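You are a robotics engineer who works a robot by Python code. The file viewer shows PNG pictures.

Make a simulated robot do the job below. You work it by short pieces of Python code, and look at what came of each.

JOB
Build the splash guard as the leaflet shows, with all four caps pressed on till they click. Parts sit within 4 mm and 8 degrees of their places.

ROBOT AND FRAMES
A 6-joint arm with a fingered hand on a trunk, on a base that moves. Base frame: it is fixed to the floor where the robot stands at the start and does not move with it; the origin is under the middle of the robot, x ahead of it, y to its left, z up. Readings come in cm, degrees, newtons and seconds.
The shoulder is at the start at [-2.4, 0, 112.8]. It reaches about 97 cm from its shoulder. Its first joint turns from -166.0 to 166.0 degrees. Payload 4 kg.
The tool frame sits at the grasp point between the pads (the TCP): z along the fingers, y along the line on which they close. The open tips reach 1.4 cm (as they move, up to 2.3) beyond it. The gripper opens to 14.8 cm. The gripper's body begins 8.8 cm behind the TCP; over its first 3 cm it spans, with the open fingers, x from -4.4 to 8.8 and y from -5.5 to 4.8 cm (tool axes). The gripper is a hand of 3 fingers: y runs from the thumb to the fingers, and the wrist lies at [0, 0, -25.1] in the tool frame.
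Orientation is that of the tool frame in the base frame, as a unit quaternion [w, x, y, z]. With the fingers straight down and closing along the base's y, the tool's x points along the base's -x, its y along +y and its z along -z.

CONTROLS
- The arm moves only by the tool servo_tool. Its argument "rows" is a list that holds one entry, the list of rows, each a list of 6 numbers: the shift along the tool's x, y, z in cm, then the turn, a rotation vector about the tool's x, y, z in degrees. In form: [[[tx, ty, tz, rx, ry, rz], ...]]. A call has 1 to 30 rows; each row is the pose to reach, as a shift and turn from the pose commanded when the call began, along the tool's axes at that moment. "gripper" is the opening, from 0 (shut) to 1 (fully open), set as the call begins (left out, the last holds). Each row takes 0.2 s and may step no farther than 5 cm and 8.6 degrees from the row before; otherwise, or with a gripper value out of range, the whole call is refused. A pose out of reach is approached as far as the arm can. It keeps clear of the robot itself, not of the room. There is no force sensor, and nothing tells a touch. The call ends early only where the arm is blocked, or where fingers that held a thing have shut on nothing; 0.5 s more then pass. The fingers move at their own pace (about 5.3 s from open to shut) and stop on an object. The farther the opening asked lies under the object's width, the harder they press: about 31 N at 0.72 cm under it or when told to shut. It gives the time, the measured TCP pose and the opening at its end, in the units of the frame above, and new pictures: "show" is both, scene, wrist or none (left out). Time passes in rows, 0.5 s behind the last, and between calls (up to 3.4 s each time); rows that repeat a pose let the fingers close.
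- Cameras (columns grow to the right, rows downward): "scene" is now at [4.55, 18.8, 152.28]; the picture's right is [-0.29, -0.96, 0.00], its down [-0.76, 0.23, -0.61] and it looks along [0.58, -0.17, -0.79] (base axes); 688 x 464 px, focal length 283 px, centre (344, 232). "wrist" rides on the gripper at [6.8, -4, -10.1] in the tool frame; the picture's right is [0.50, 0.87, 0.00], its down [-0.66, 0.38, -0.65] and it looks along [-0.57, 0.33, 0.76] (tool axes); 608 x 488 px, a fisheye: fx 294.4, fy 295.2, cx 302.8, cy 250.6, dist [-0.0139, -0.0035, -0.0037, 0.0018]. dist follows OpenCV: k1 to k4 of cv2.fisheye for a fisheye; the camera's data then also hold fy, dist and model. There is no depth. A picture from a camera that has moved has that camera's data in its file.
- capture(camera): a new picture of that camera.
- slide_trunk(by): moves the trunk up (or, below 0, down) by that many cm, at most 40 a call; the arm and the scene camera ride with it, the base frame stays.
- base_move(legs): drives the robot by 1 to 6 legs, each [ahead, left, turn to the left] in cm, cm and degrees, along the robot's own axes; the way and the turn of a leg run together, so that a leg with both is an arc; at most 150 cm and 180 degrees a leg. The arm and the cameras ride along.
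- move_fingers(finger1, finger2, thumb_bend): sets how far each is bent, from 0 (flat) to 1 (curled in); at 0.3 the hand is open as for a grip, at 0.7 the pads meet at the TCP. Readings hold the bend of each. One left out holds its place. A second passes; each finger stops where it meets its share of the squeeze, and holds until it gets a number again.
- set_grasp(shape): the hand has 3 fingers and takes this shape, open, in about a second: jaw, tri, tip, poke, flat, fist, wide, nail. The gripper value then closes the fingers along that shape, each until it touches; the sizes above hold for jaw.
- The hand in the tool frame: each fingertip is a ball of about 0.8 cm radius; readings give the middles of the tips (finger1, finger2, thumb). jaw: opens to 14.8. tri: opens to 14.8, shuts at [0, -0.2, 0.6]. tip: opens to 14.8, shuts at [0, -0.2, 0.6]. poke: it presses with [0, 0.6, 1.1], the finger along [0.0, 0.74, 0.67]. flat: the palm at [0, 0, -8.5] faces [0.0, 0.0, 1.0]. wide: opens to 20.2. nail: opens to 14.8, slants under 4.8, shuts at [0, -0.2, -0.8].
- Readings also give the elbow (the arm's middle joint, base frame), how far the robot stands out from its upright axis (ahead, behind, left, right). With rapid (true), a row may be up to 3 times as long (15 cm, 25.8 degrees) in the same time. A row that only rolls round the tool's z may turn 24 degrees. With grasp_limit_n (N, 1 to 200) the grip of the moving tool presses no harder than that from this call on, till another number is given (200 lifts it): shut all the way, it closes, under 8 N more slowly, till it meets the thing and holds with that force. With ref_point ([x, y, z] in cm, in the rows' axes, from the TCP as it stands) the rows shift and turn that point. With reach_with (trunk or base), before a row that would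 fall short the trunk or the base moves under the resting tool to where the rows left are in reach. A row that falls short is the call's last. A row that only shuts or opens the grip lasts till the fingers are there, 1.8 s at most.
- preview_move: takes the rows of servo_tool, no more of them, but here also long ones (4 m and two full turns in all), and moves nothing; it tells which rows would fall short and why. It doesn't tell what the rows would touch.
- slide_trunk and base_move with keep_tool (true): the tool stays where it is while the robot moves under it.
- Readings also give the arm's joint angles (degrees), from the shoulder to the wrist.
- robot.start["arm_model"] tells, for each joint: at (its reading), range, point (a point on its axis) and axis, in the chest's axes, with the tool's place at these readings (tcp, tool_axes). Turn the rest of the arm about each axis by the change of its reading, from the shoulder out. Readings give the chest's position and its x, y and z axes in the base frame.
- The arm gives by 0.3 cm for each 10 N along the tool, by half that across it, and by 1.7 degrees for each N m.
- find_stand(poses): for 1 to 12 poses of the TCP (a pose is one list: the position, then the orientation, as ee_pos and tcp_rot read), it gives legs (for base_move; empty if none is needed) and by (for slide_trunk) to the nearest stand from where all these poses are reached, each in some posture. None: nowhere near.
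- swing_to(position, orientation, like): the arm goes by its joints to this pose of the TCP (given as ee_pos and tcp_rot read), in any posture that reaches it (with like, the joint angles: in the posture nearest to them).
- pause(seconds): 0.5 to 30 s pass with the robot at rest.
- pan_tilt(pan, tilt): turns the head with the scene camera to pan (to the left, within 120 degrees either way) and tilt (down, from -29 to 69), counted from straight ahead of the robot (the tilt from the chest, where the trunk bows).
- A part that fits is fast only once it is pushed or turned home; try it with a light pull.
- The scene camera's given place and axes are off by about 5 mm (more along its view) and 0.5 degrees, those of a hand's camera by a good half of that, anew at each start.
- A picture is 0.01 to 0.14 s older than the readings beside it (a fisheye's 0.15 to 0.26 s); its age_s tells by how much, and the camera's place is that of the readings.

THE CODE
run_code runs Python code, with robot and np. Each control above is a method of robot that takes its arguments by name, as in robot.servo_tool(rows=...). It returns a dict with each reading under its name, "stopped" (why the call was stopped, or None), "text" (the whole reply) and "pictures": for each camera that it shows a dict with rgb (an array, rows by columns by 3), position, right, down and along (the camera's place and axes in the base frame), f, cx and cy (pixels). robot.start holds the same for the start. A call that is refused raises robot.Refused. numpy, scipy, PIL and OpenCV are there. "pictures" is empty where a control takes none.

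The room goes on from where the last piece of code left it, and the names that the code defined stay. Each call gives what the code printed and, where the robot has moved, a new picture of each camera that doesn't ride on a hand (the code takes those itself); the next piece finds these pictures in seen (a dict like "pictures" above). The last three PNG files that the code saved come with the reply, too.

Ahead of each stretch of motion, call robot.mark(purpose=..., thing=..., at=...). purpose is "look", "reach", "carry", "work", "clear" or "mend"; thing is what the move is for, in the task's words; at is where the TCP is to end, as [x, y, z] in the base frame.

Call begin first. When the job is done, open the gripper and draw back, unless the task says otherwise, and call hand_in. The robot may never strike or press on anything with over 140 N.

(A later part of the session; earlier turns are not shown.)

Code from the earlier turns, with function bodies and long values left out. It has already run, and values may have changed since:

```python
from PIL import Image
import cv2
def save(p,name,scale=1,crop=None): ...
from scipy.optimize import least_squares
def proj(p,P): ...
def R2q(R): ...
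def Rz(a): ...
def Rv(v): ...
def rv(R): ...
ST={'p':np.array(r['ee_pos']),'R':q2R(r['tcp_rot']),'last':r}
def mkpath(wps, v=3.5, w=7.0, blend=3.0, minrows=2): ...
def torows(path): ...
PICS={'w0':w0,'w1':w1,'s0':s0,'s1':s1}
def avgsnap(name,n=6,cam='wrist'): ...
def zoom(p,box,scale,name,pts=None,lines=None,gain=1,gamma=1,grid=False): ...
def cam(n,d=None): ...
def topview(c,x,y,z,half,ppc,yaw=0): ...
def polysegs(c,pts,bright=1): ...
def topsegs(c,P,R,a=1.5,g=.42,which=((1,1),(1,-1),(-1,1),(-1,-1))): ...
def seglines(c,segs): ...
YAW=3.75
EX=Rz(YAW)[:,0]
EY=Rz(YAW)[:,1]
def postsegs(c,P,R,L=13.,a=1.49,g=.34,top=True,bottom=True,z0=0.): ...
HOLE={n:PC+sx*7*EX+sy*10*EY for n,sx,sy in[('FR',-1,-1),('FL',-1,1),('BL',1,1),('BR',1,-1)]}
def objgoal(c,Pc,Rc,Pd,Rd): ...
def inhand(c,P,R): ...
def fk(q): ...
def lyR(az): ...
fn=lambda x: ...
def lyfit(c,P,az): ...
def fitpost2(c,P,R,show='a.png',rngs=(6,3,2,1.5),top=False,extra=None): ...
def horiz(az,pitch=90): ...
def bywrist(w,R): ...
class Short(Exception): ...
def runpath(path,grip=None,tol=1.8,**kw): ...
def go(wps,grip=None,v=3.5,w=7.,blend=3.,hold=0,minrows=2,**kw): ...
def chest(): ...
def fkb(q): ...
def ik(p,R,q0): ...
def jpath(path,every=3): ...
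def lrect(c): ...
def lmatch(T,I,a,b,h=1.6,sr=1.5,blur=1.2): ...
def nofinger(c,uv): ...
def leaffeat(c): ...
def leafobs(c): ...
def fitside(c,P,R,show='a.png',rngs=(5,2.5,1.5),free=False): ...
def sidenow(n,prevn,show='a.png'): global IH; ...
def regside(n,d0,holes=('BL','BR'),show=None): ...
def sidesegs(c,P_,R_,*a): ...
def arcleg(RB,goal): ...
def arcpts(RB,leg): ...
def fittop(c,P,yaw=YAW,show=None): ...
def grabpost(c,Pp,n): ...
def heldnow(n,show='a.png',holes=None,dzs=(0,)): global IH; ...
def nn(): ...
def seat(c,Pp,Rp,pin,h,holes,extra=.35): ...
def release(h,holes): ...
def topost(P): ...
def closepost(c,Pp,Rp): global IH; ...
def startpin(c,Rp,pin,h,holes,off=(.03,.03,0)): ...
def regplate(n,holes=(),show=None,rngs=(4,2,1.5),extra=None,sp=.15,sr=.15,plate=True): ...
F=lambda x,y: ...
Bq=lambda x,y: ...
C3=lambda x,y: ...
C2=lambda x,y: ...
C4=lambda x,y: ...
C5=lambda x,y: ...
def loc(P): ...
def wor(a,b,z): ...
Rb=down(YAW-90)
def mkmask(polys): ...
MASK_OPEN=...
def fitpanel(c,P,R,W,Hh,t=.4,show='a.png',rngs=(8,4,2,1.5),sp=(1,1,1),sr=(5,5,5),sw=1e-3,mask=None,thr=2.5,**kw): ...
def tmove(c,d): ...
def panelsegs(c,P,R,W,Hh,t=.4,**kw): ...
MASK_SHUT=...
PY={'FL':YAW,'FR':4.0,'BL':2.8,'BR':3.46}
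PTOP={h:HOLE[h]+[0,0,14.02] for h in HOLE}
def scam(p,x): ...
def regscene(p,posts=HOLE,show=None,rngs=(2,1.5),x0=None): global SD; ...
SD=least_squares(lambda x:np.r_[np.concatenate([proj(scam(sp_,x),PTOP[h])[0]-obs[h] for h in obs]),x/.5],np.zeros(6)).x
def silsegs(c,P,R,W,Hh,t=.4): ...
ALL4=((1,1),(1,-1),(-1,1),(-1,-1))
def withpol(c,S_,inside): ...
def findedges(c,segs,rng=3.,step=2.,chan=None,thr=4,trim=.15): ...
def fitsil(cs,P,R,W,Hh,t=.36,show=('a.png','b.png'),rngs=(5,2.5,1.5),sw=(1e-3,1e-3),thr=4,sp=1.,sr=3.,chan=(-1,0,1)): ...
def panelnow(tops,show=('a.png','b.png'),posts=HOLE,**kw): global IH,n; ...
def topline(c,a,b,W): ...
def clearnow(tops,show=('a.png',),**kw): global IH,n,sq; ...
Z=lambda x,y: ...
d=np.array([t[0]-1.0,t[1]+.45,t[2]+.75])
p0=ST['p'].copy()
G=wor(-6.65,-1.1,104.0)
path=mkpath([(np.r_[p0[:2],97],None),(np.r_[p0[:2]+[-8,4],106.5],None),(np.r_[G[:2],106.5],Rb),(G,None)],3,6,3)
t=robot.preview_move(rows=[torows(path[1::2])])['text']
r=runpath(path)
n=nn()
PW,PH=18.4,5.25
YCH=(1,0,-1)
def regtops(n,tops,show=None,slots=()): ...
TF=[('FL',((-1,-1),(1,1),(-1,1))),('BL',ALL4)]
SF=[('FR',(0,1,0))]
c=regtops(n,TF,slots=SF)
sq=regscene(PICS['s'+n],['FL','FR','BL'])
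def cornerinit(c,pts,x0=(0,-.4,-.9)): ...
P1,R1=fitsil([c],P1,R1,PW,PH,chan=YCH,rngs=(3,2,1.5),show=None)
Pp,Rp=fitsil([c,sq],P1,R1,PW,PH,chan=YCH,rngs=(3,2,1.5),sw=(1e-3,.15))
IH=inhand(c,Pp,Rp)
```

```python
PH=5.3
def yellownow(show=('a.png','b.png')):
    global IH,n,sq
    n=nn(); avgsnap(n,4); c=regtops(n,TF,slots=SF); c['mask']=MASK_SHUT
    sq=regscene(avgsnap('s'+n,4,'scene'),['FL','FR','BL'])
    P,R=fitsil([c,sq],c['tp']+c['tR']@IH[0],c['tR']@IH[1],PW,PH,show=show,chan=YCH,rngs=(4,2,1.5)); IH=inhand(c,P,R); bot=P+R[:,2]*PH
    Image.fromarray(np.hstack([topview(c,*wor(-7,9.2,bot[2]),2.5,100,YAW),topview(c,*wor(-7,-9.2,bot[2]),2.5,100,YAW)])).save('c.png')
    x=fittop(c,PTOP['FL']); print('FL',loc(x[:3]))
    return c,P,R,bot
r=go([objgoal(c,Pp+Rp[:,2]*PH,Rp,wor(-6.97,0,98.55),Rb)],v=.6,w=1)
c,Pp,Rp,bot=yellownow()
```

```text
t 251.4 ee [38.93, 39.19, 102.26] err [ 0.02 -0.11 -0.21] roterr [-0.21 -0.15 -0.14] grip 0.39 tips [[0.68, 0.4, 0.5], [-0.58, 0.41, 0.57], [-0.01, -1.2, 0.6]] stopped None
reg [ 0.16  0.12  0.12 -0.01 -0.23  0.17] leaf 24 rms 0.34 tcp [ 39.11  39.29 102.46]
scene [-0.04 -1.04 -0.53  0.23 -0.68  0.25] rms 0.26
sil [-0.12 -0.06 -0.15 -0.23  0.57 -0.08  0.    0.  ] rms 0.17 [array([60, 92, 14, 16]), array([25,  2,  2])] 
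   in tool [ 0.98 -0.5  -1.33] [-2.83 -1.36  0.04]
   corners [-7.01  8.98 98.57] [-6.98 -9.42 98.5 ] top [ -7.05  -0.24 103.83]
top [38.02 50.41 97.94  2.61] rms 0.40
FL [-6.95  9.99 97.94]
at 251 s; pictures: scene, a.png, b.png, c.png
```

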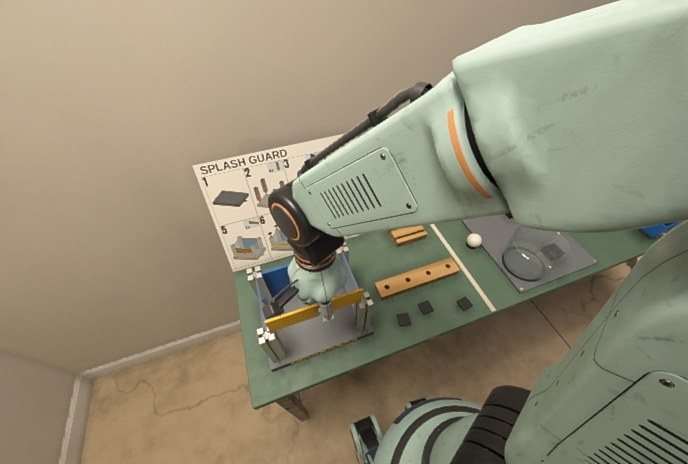

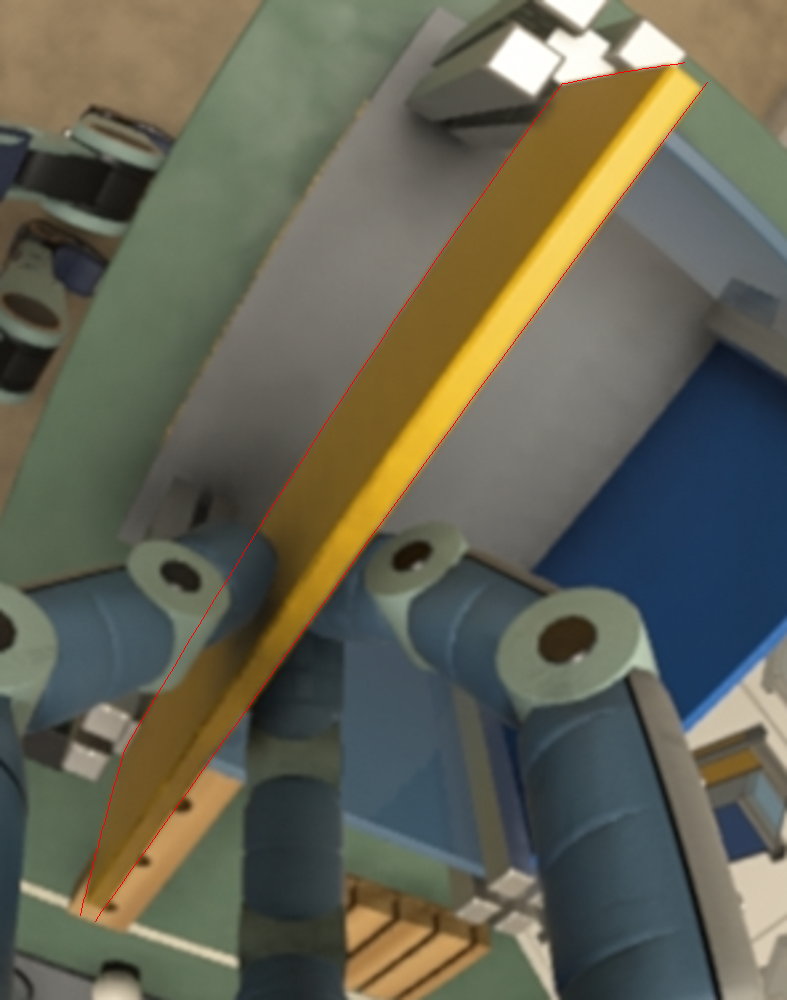

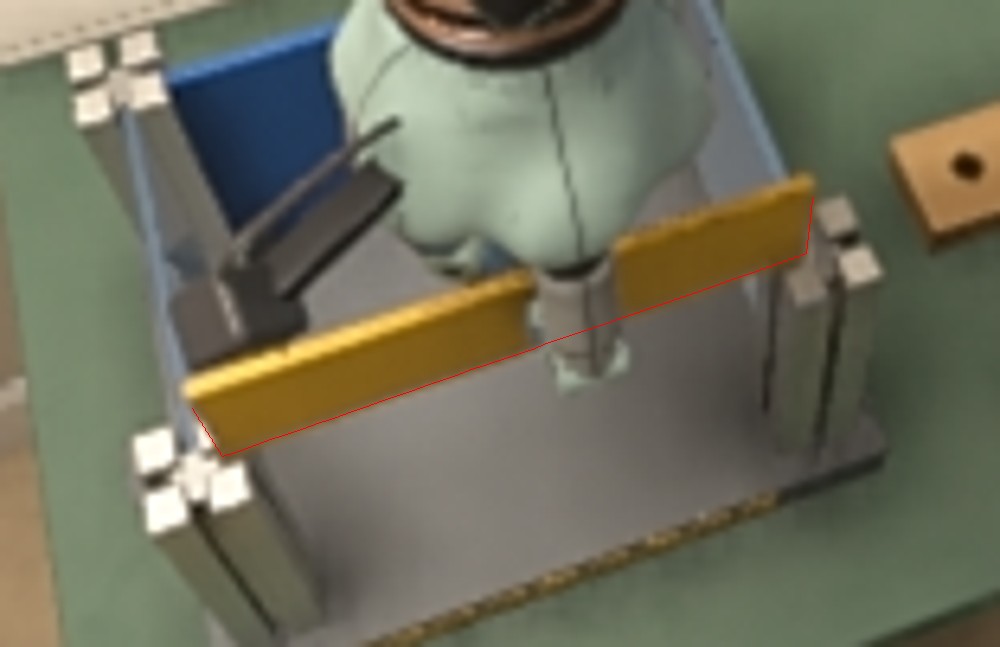

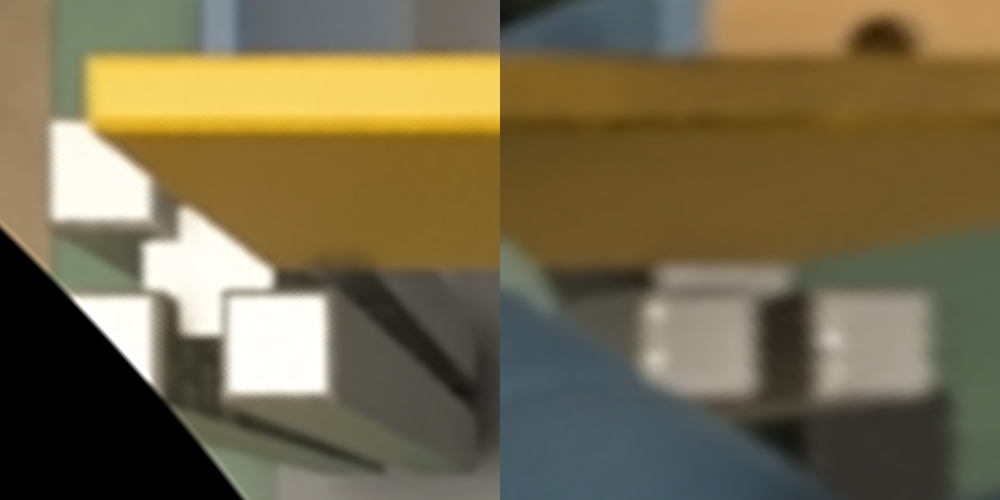

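```python
IH0=IH
a=ST['p']+.0*EX+.2*EY; R_=ST['R']
r=runpath([(a,R_),(a-[0,0,.2],R_),(a-[0,0,.55],R_),(a-[0,0,.9],R_),(a-[0,0,1.25],R_),(a-[0,0,1.5],R_)])
c,Pp,Rp,bot=yellownow(); print(IH[0]-IH0[0],rv(IH[1]@IH0[1].T))
```

```text
t 252.9 ee [38.98, 39.42, 100.86] err [ 0.08 -0.08 -0.11] roterr [-0.05  0.18 -0.14] grip 0.39 tips [[0.68, 0.4, 0.5], [-0.58, 0.41, 0.57], [-0.01, -1.2, 0.6]] stopped None
reg [ 0.09  0.12  0.23  0.07 -0.04  0.01] leaf 24 rms 0.34 tcp [ 39.07  39.59 101.11]
scene [ 0.05 -1.53 -0.62  0.62 -0.63  0.45] rms 0.30
sil [-0.02  0.01  0.02  0.04  0.43 -0.03 -0.    0.  ] rms 0.20 [array([60, 97, 14, 19]), array([25,  2,  2])] 
   in tool [ 0.96 -0.49 -1.31] [-2.79 -0.94 -0.01]
   corners [-7.04  9.32 97.32] [-7.05 -9.08 97.03] top [ -7.04   0.03 102.47]
top [38.04 50.49 97.93  2.2 ] rms 0.44
FL [-6.93 10.06 97.93]
[-0.02  0.01  0.02] [ 0.04  0.43 -0.05]
at 253 s; pictures: scene, a.png, b.png, c.png
```

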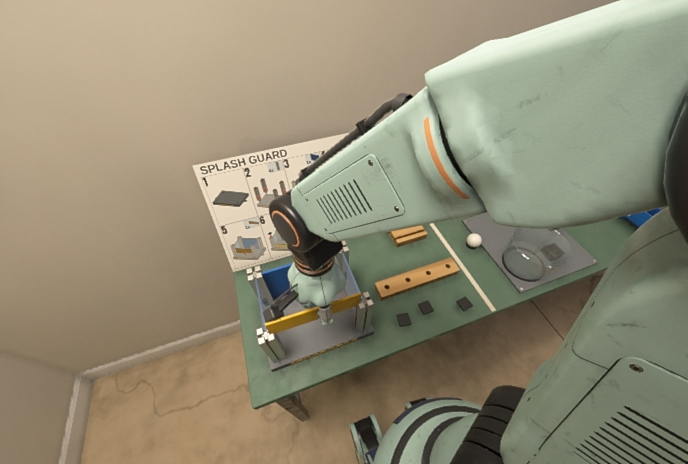

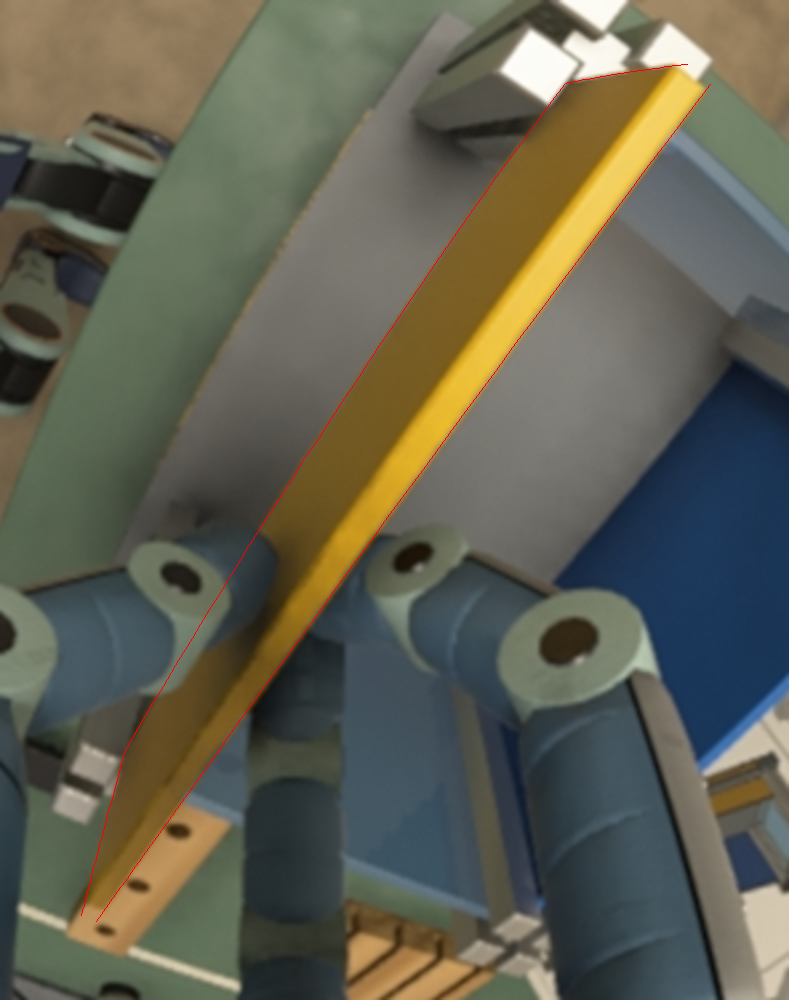

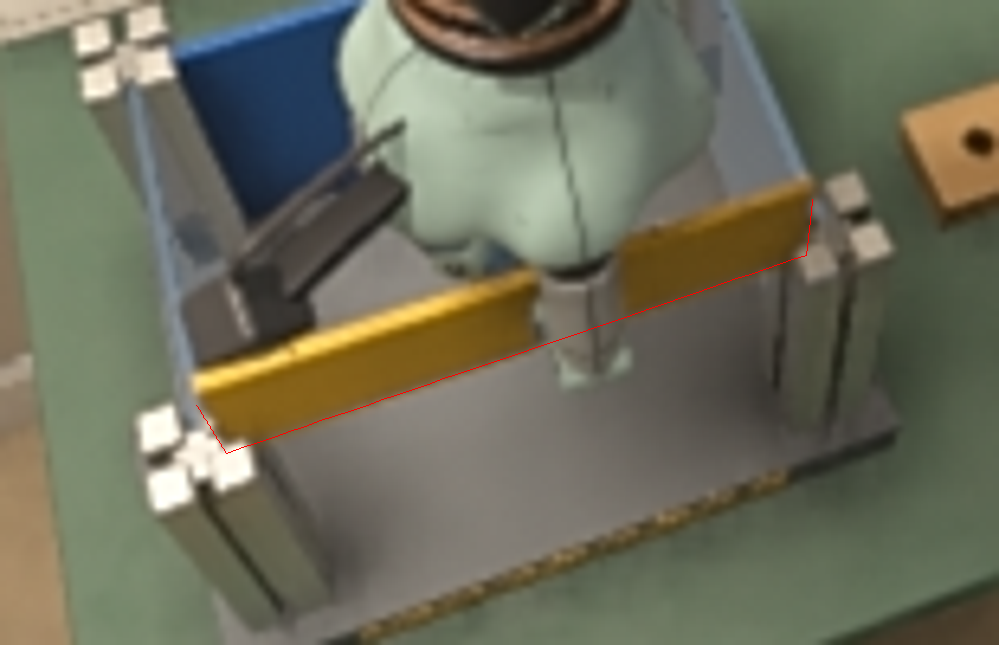

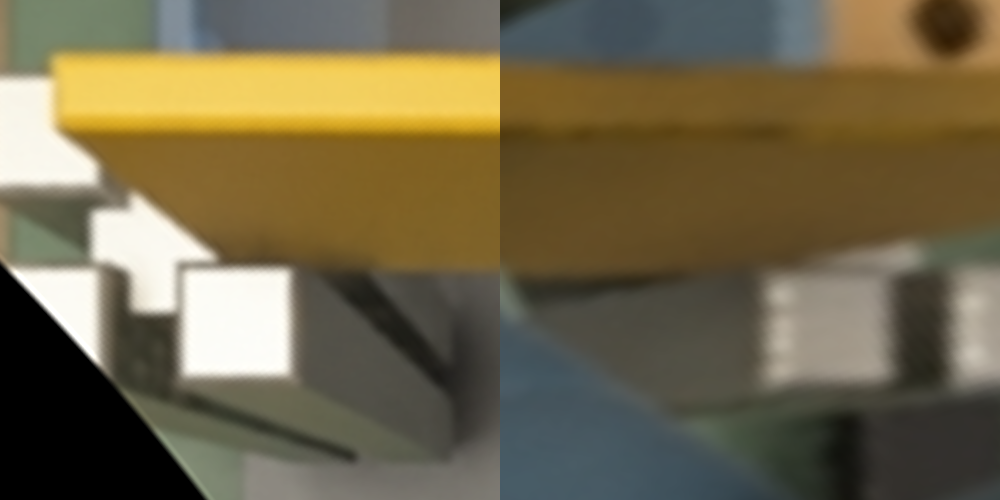

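```python
IH0=IH
a=ST['p']+.03*EX-.13*EY; R_=ST['R']
r=runpath([(a,R_),(a-[0,0,.15],R_),(a-[0,0,.5],R_),(a-[0,0,.8],R_)])
c,Pp,Rp,bot=yellownow(show=None); print(IH[0]-IH0[0],rv(IH[1]@IH0[1].T))
```

```text
t 253.9 ee [38.75, 39.41, 100.04] err [-0.19  0.04 -0.13] roterr [-0.14  0.42  0.03] grip 0.38 tips [[0.68, 0.4, 0.5], [-0.58, 0.41, 0.57], [-0.01, -1.2, 0.6]] stopped None
reg [ 0.23 -0.02  0.26  0.03 -0.03  0.03] leaf 24 rms 0.34 tcp [ 39.06  39.42 100.31]
scene [ 0.15 -1.48 -0.56  0.62 -0.53  0.39] rms 0.30
sil [ 0.09  0.02  0.1   0.02 -0.8   0.28  0.    0.  ] rms 0.21 [array([ 60, 109,  13,  19]), array([24,  1,  2])] 
   in tool [ 1.05 -0.46 -1.21] [-2.77 -1.73  0.3 ]
   corners [-7.02  9.16 96.28] [-7.08 -9.24 96.26] top [ -7.03  -0.05 101.57]
top [38.   50.44 97.95  4.22] rms 0.40
FL [-6.98 10.02 97.95]
[0.09 0.03 0.1 ] [ 0.02 -0.79  0.32]
at 254 s; pictures: scene, c.png
```

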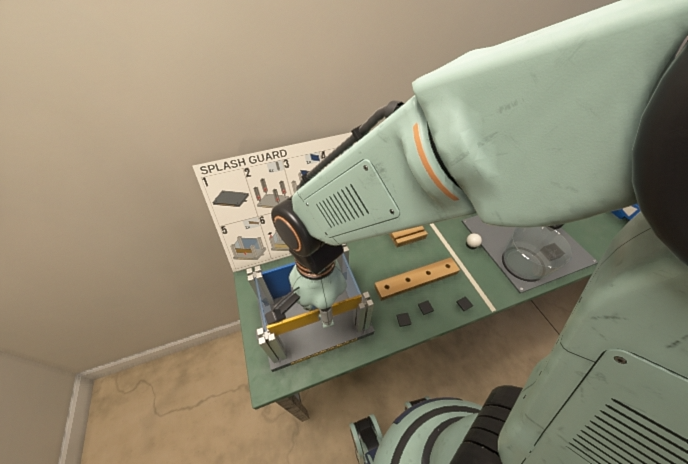

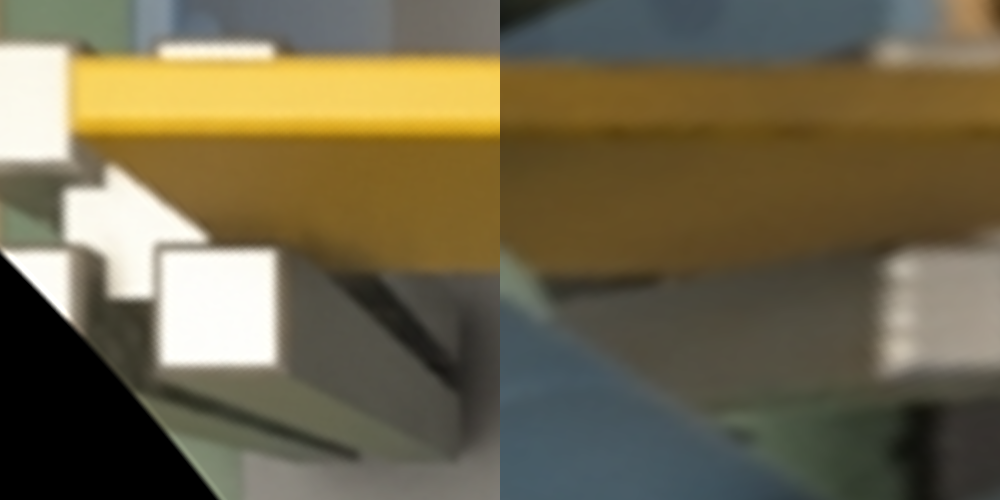

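```python
a=ST['p']+.05*EX+.04*EY
path=mkpath([(a-[0,0,1.5],None),(a-[0,0,12.35],None)],1.1,5,.5); t=robot.preview_move(rows=[torows(path)])['text']; assert t.startswith('every'),t
r=runpath(path); print(r['joint angles'])
assert r['ee_pos'][2]-ST['p'][2]<.55
robot.mark(purpose='clear',thing='yellow front strip',at=(ST['p']+[0,0,5]).tolist())
r=runpath([(ST['p'],ST['R'])],grip=.18)
n=nn(); avgsnap(n,3); cyel=regplate(n); save(cyel,'b.png',2)
sq=scam(avgsnap('s'+n,4,'scene'),SD); zoom(sq,(230,230,480,390),5,'a.png')
```

```text
t 256.8 ee [39.08, 39.41, 88.0] err [ 0.1  -0.01  0.18] roterr [-0.06  0.34  0.02] grip 0.45 tips [[0.68, 0.4, 0.5], [-0.66, 0.36, 0.48], [-0.01, -1.2, 0.6]] stopped None
[-27.3, 19.6, 0.0, 136.1, -1.9, 19.8, 25.5]
t 258.1 ee [39.03, 39.4, 87.8] err [ 0.05 -0.02 -0.02] roterr [-0.22  0.34  0.03] grip 2.8 tips [[1.81, 1.09, 0.61], [-1.82, 1.03, 0.66], [-0.05, -2.14, 0.59]] stopped None
reg [ 0.01  0.02 -0.27 -0.02  0.24  0.2 ] leaf 4 rms 0.51 tcp [39.06 39.42 87.52]
at 258 s; pictures: scene, b.png, a.png
```

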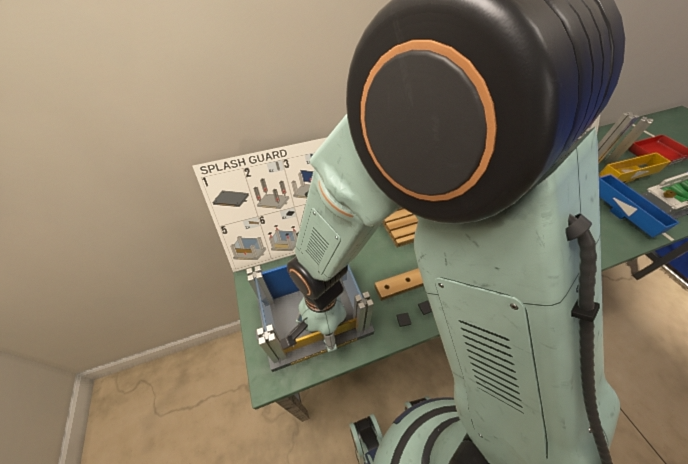

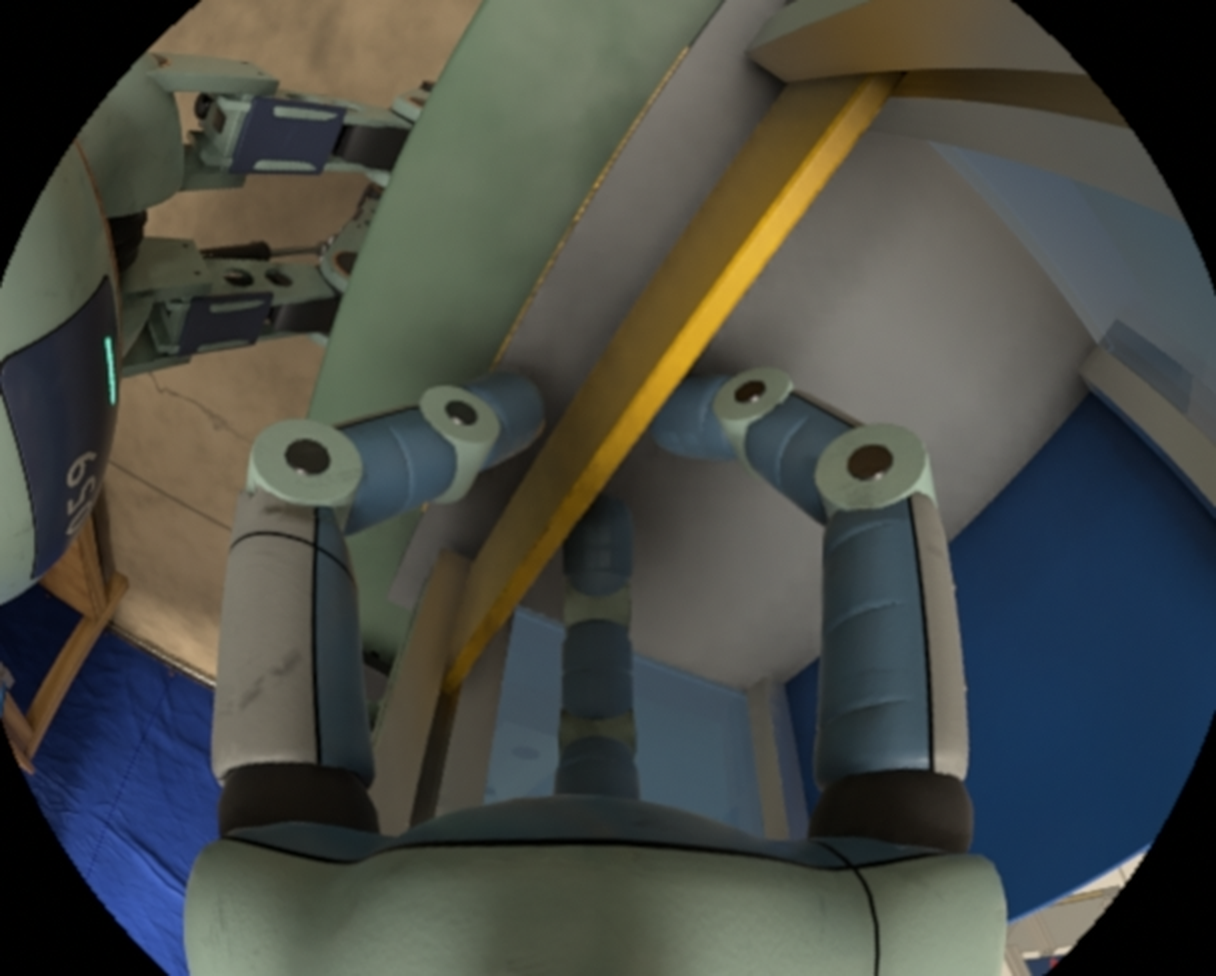

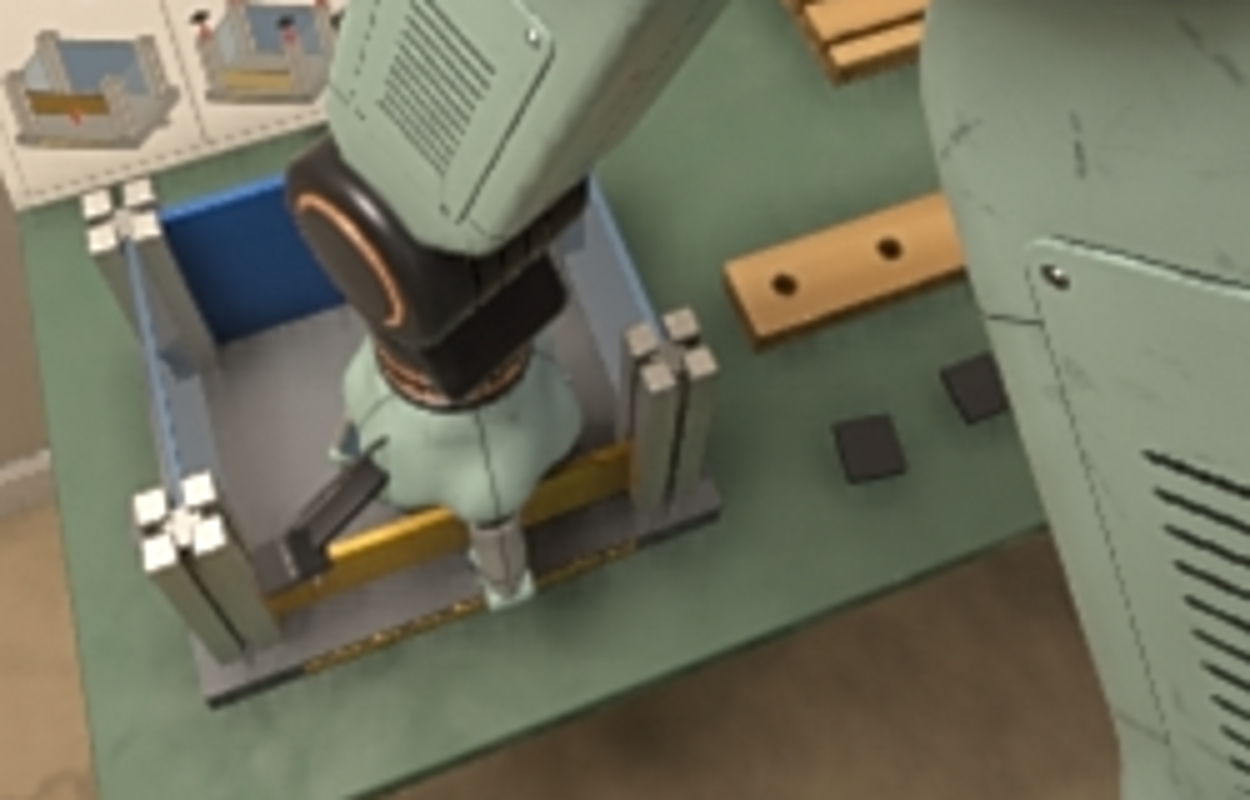

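```python
print(ST['p'], R2q(ST['R']))
print(list(PICS.keys()))
```

```text
[38.98 39.42 87.82] [np.float64(-0.027158924030797813), np.float64(0.6830635907646284), np.float64(0.7298322052057533), np.float64(-0.005610353084139396)]
['w0', 'w1', 's0', 's1', 'w2', 's2', 'w3', 's3', 'w4', 'w5', 'w6', 's6', 'w7', 'w8', 'w9', 'w10', 'w11', 'w12', 'w13', 's13', 's14', 's15', 'w15', 'w16', 'w17', 'w18', 'w19', 'w20', 's20', 'w21', 'w22', 'w23', 'w24', 'w25', 'w26', 'w27', 'w28', 'w29', 'w30', 'w31', 'w32', 'w33', 'w34', 'w35', 'w36', 'w37', 'w38', 'w39', 'w101', 'w102', 'w103', 'w104', 'w105', 'w106', 'w107', 'w108', 'w109', 'w110', 'w111', 'w112', 'w113', 'w114', 'w115', 'w116', 'w117', 'w118', 'w119', 'w120', 'w121', 'w122', 'w123', 'w124', 'w125', 'w126', 'w127', 'w128', 'w129', 'sw129', 'w130', 'sw130', 'w131', 'sw131', 'w132', 'sw132', 'w133', 'sw133', 'w134', 'w135', 'w136', 'w137', 'sw137', 'w138', 'sw138', 'w139', 'sw139', 'w140', 'sw140', 'w141', 'sw141', 'w142', 'w143', 'w144', 'w145', 'sw145', 'w146', 'sw146', 'w147', 'sw147', 'w148', 'w149', 'w150', 'w151', 'sw151', 'w152', 'sw152', 'w153', 'sw153', 'w154', 'sw154', 'w155', 'sw155']
at 258 s; pictures: none, as the robot has not moved
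```

```python
p=ST['p'].copy()
robot.mark(purpose="clear",thing="yellow front strip",at=[float(p[0]),float(p[1]),104.])
r=go([(p+[0,-0.1,16.2],None)],v=3.0)
n=nn(); avgsnap(n,6); save(PICS[n],'a.png',2)
avgsnap('s'+n,8,'scene'); save(PICS['s'+n],'b.png',2); print(n); print(r['text'])
```

```text
t 259.9 ee [38.82, 39.32, 103.91] err [-0.16  0.   -0.11] roterr [-0.13  0.09  0.02] grip 2.79 tips [[1.81, 1.09, 0.61], [-1.82, 1.03, 0.66], [-0.05, -2.14, 0.59]] stopped None
w156
time_s: 259.9
ee_pos: [38.82, 39.32, 103.91]
tcp_rot: [-0.027, 0.683, 0.73, -0.007]
grip_width: 2.79
shape: jaw
bend: [0.63, 0.63, 0.62]
fingertips: [[1.81, 1.09, 0.61], [-1.82, 1.03, 0.66], [-0.05, -2.14, 0.59]]
joint angles: [-29.0, -3.0, 0.0, 129.7, -1.0, 48.4, 26.1]
elbow: [16.51, 23.86, 149.99]
joints allow a turn about the tool's z of: [140.0, -190.0]
trunk travel left (down, up): [-27.8, 3.9]
robot x, y, heading: [12.42, 23.07, 0.5]
stands out: [33.8, 27.6, 35.1, 26.0]
chest position: [6.97, 23.0, 113.15]
chest axes: [[0.9916, 0.0045, -0.1294], [-0.0046, 1.0, 0.0], [0.1294, 0.0006, 0.9916]]
head pan, tilt: [-16.7, 52.6]
at 260 s; pictures: scene, a.png, b.png
```

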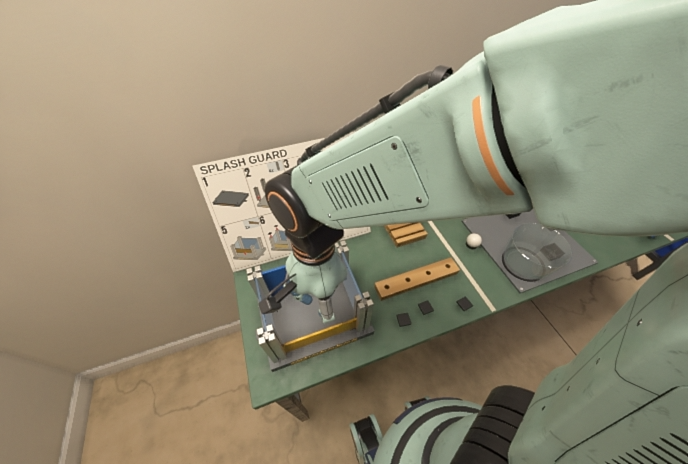

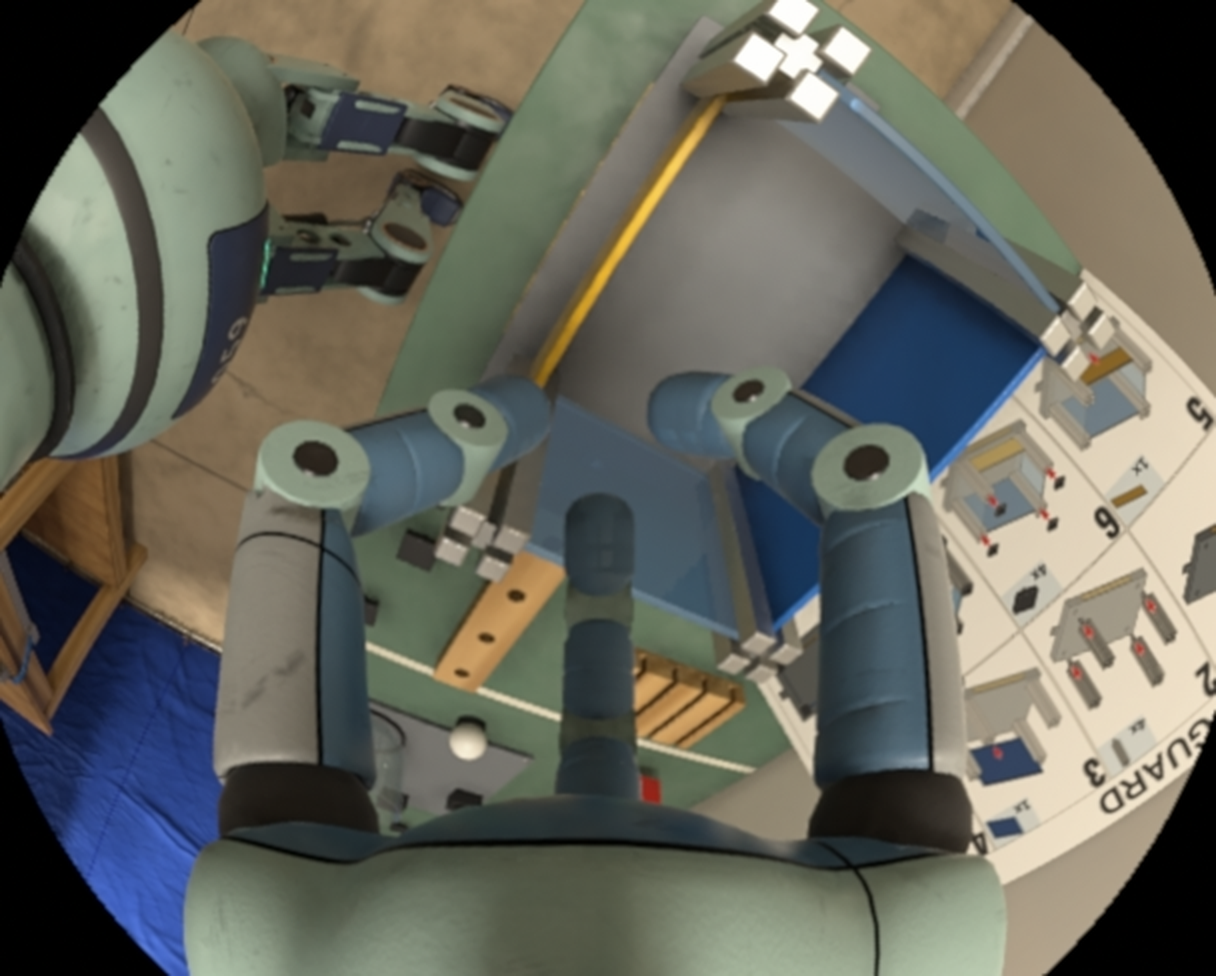

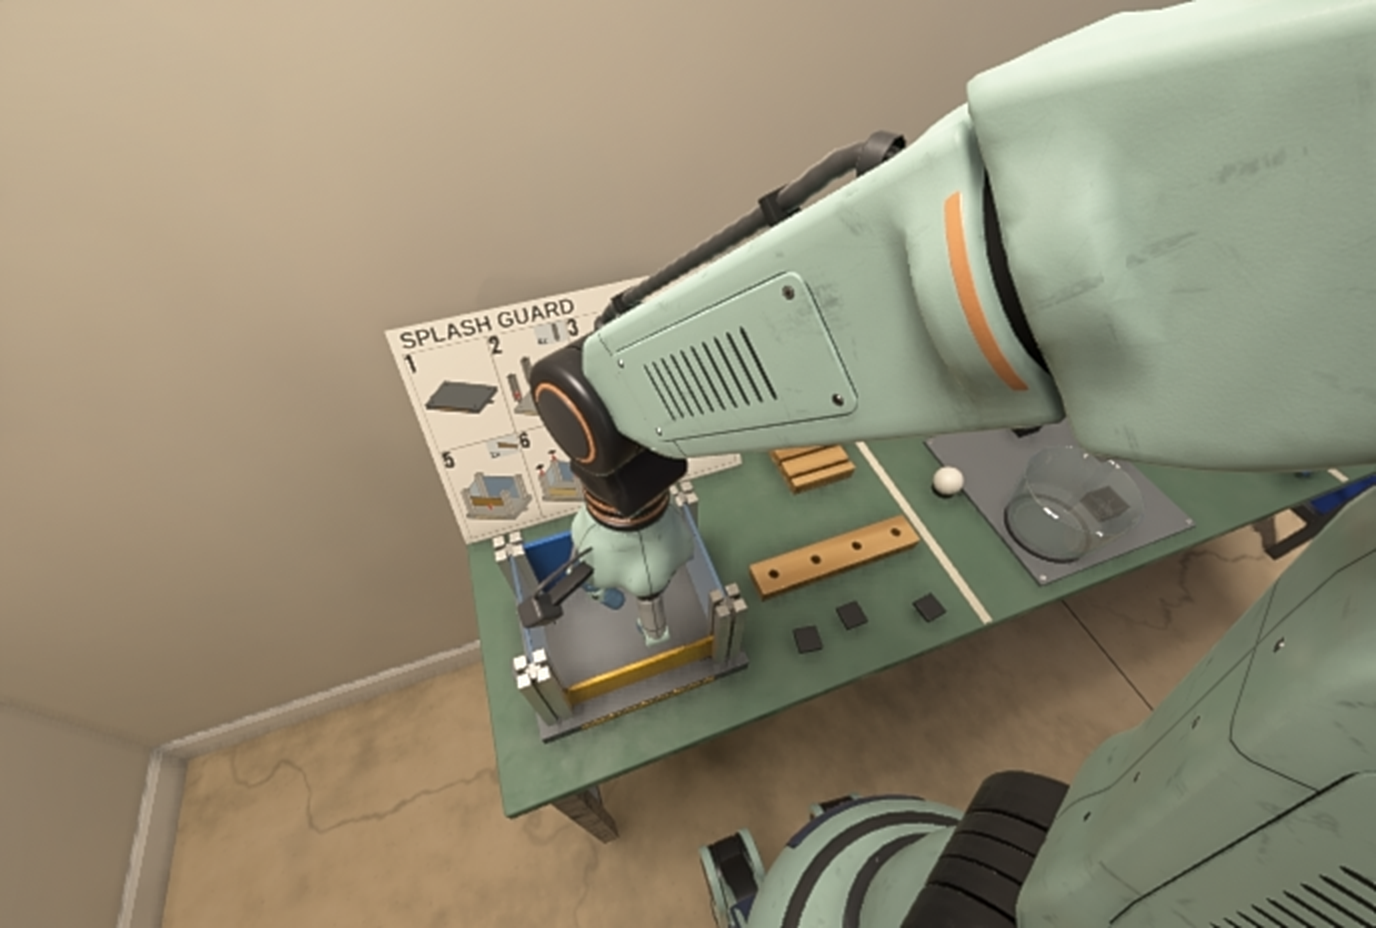

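```python
caps={1:(37.9,19.6),2:(39.25,12.8),3:(37.4,2.7)}
for k,(x,y) in caps.items():
    L=[]
    for n in PICS:
        if not n.startswith('w'): continue
        try: c=cam(n)
        except Exception as e: continue
        P=np.array([x,y,82.7]); d=P-np.array(c['position']); dist=np.linalg.norm(d)
        u=proj(c,P); u=np.ravel(u)
        ang=np.degrees(np.arccos(d@np.array(c['along'])/dist))
        if 10<u[0]<598 and 10<u[1]<400 and ang<60: L.append((round(dist,1),n,u.round(0).tolist(),round(np.degrees(np.arcsin(-d[2]/dist)))))
    print(k,sorted(L)[:14])
save(PICS['s0'],'a.png',2); save(PICS['s1'],'b.png',2)
```

```text
1 [(np.float64(22.2), 'w124', [181.0, 64.0], 71), (np.float64(22.3), 'w123', [181.0, 64.0], 71), (np.float64(22.8), 'w115', [355.0, 43.0], 80), (np.float64(22.9), 'w116', [356.0, 45.0], 80), (np.float64(23.7), 'w122', [187.0, 61.0], 73), (np.float64(24.4), 'w109', [421.0, 90.0], 67), (np.float64(24.5), 'w108', [421.0, 89.0], 67), (np.float64(24.6), 'w121', [189.0, 61.0], 72), (np.float64(24.7), 'w119', [191.0, 59.0], 72), (np.float64(25.1), 'w120', [191.0, 60.0], 72), (np.float64(25.8), 'w118', [194.0, 60.0], 73), (np.float64(26.5), 'w35', [458.0, 121.0], 58), (np.float64(26.5), 'w36', [461.0, 123.0], 58), (np.float64(26.7), 'w117', [199.0, 60.0], 73)]
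2 [(np.float64(22.6), 'w109', [342.0, 47.0], 83), (np.float64(22.7), 'w108', [342.0, 47.0], 83), (np.float64(22.8), 'w116', [266.0, 10.0], 81), (np.float64(23.5), 'w36', [393.0, 81.0], 72), (np.float64(23.6), 'w35', [391.0, 79.0], 73), (np.float64(24.5), 'w31', [417.0, 96.0], 67), (np.float64(24.5), 'w32', [418.0, 100.0], 66), (np.float64(24.6), 'w34', [428.0, 110.0], 64), (np.float64(24.9), 'w123', [101.0, 51.0], 58), (np.float64(24.9), 'w124', [100.0, 51.0], 58), (np.float64(24.9), 'w37', [384.0, 72.0], 66), (np.float64(25.5), 'w33', [412.0, 99.0], 67), (np.float64(26.2), 'w122', [110.0, 49.0], 60), (np.float64(27.1), 'w5', [466.0, 140.0], 55)]
3 [(np.float64(23.3), 'w4', [399.0, 42.0], 73), (np.float64(23.3), 'w5', [396.0, 42.0], 74), (np.float64(30.9), 'w3', [369.0, 41.0], 78), (np.float64(35.8), 'w30', [315.0, 16.0], 84), (np.float64(45.8), 'w155', [151.0, 385.0], 20), (np.float64(48.4), 'w0', [134.0, 60.0], 59), (np.float64(51.5), 'w154', [175.0, 320.0], 33), (np.float64(52.1), 'w153', [176.0, 317.0], 34), (np.float64(52.3), 'w134', [90.0, 303.0], 27), (np.float64(52.5), 'w133', [92.0, 301.0], 27), (np.float64(52.6), 'w152', [178.0, 309.0], 35), (np.float64(53.6), 'w156', [182.0, 304.0], 36), (np.float64(53.8), 'w151', [177.0, 295.0], 36), (np.float64(57.8), 'w23', [301.0, 10.0], 5)]
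at 260 s; pictures: a.png, b.png
```

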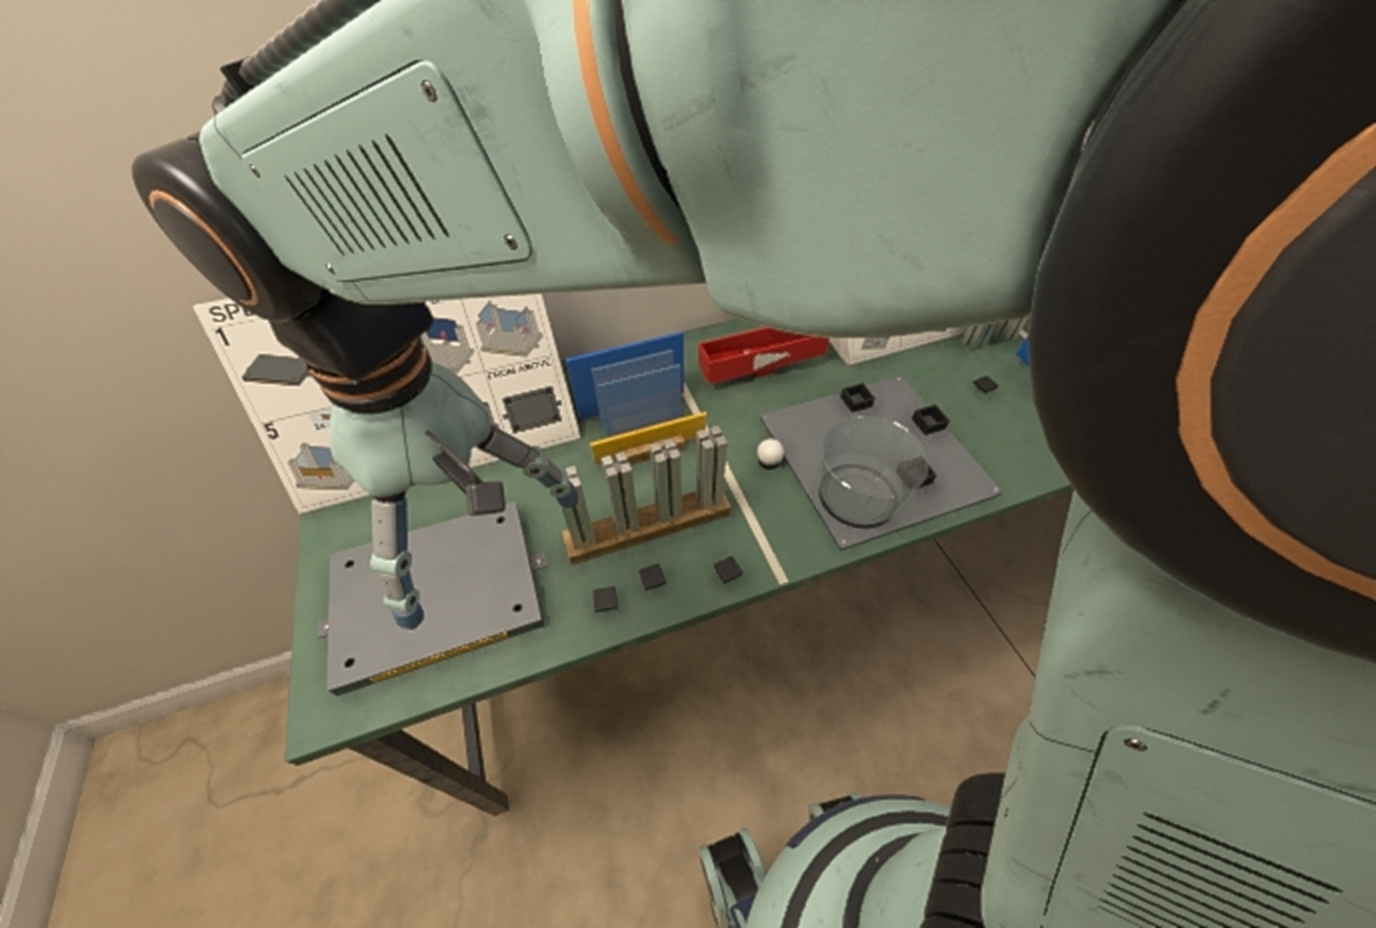

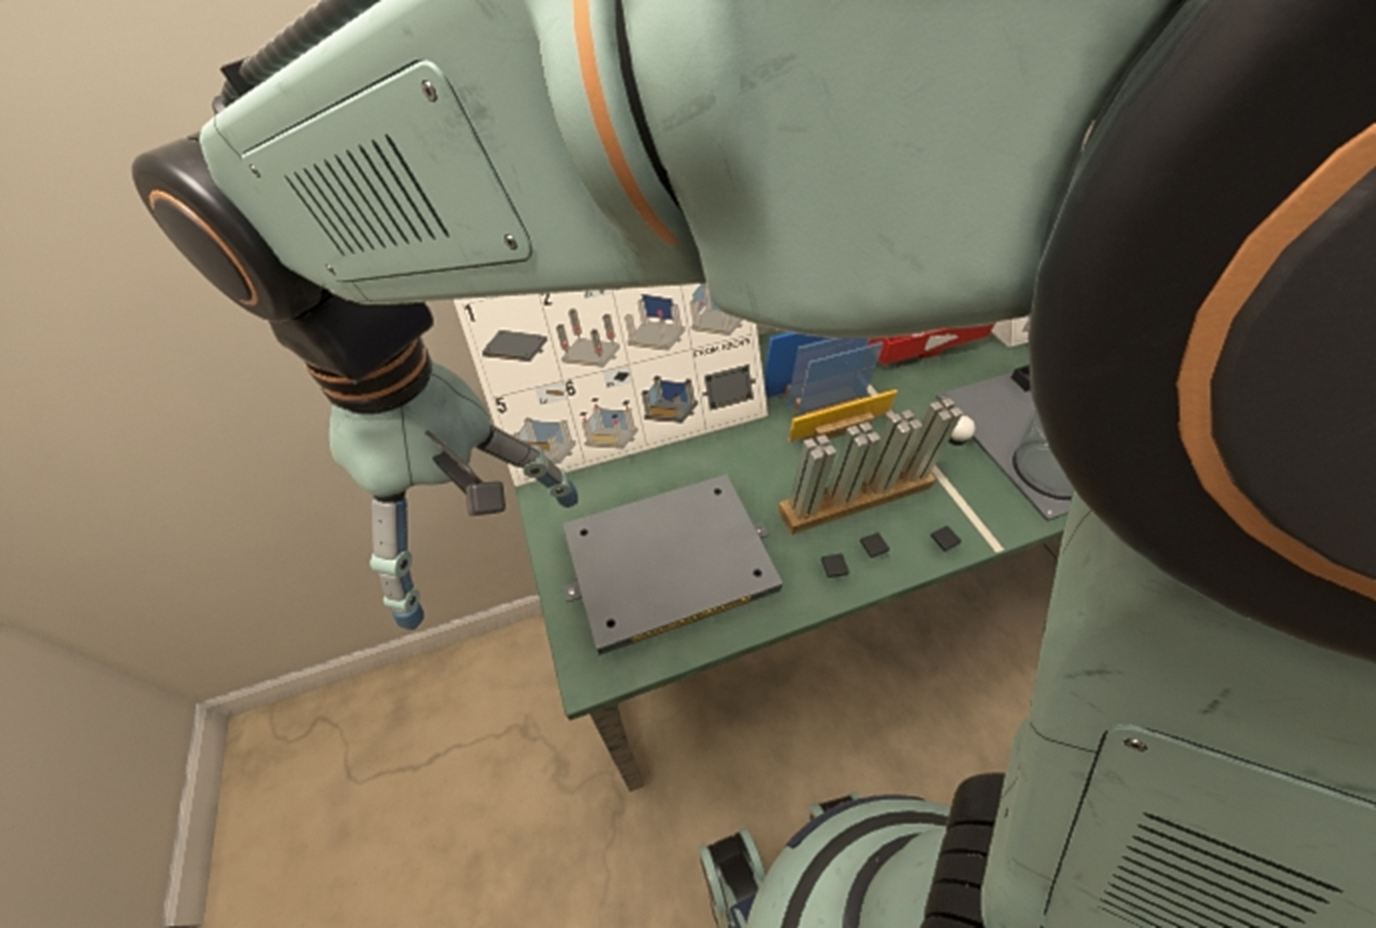

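```python
def lookat(c,P,half=3.,N=300,gamma=.6):
    d=np.array(P)-np.array(c['position']); d/=np.linalg.norm(d); ex=np.cross(d,[0,0,1.]); ex/=np.linalg.norm(ex); ey=np.cross(d,ex)
    g=np.linspace(-half,half,N); X,Y=np.meshgrid(g,g); pts=np.array(P)+X[...,None]*ex+Y[...,None]*ey
    uv=proj(c,pts.reshape(-1,3)).reshape(N,N,2)-.5
    im=cv2.remap(c['rgb'],uv[...,0].astype('f4'),uv[...,1].astype('f4'),cv2.INTER_CUBIC)
    return (255*(im/255.)**gamma).astype('u1')
import cv2
rows=[]
for k,names in {1:['w124','w115','w35','w153','w156'],2:['w109','w123','w5','w34','w155'],3:['w4','w3','w155','w154','w23']}.items():
    rows.append(np.hstack([lookat(cam(n),[*caps[k],82.6]) for n in names]))
Image.fromarray(np.vstack(rows)).save('a.png')
for k,(x,y) in caps.items():
    L=[]
    for n in PICS:
        if not n.startswith('w'): continue
        try: c=cam(n)
        except Exception as e: continue
        P=np.array([x,y,82.7]); d=P-np.array(c['position']); dist=np.linalg.norm(d)
        u=np.ravel(proj(c,P)); el=round(np.degrees(np.arcsin(-d[2]/dist)))
        ang=np.degrees(np.arccos(d@np.array(c['along'])/dist))
        if 10<u[0]<598 and 10<u[1]<410 and ang<62 and el<50: L.append((el,round(float(dist),1),n,u.round(0).tolist()))
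    print(k,sorted(L))
```

```text
1 [(4, 41.0, 'w28', [309.0, 18.0]), (5, 41.2, 'w27', [311.0, 15.0]), (5, 50.2, 'w29', [312.0, 14.0]), (7, 41.9, 'w22', [316.0, 19.0]), (9, 46.0, 'w21', [348.0, 29.0]), (30, 30.5, 'w155', [182.0, 338.0]), (38, 38.4, 'w134', [99.0, 235.0]), (38, 38.8, 'w133', [101.0, 232.0]), (45, 31.6, 'w5', [511.0, 175.0]), (45, 31.7, 'w4', [512.0, 175.0]), (47, 38.6, 'w154', [212.0, 258.0]), (48, 39.3, 'w153', [213.0, 255.0]), (49, 40.1, 'w152', [215.0, 246.0])]
2 [(3, 47.9, 'w28', [313.0, 23.0]), (4, 48.1, 'w27', [314.0, 20.0]), (4, 57.1, 'w29', [315.0, 18.0]), (5, 48.3, 'w26', [318.0, 14.0]), (6, 47.9, 'w23', [318.0, 11.0]), (6, 48.1, 'w24', [318.0, 12.0]), (6, 48.3, 'w25', [319.0, 12.0]), (6, 48.7, 'w22', [319.0, 26.0]), (8, 52.8, 'w21', [350.0, 36.0]), (25, 36.6, 'w155', [178.0, 367.0]), (33, 43.4, 'w134', [103.0, 273.0]), (33, 43.7, 'w133', [105.0, 270.0]), (40, 43.6, 'w154', [204.0, 292.0]), (41, 44.2, 'w153', [205.0, 289.0]), (42, 44.9, 'w152', [206.0, 280.0]), (43, 46.2, 'w151', [205.0, 265.0]), (44, 46.0, 'w156', [211.0, 275.0]), (44, 51.3, 'w132', [137.0, 220.0]), (45, 52.0, 'w131', [141.0, 216.0]), (46, 52.8, 'w130', [143.0, 212.0]), (47, 54.0, 'w129', [144.0, 211.0])]
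3 [(3, 57.8, 'w28', [297.0, 19.0]), (3, 58.0, 'w27', [298.0, 17.0]), (4, 58.2, 'w26', [301.0, 13.0]), (4, 67.0, 'w29', [301.0, 16.0]), (5, 57.8, 'w23', [301.0, 10.0]), (5, 58.0, 'w24', [301.0, 10.0]), (5, 58.2, 'w25', [302.0, 10.0]), (5, 58.6, 'w22', [302.0, 25.0]), (7, 62.8, 'w21', [336.0, 36.0]), (20, 45.8, 'w155', [151.0, 385.0]), (27, 52.3, 'w134', [90.0, 303.0]), (27, 52.5, 'w133', [92.0, 301.0]), (33, 51.5, 'w154', [175.0, 320.0]), (34, 52.1, 'w153', [176.0, 317.0]), (35, 52.6, 'w152', [178.0, 309.0]), (36, 53.6, 'w156', [182.0, 304.0]), (36, 53.8, 'w151', [177.0, 295.0]), (37, 59.0, 'w132', [119.0, 254.0]), (38, 59.6, 'w131', [122.0, 250.0]), (39, 60.3, 'w130', [125.0, 246.0]), (40, 61.5, 'w129', [126.0, 244.0])]
at 260 s; pictures: a.png
```

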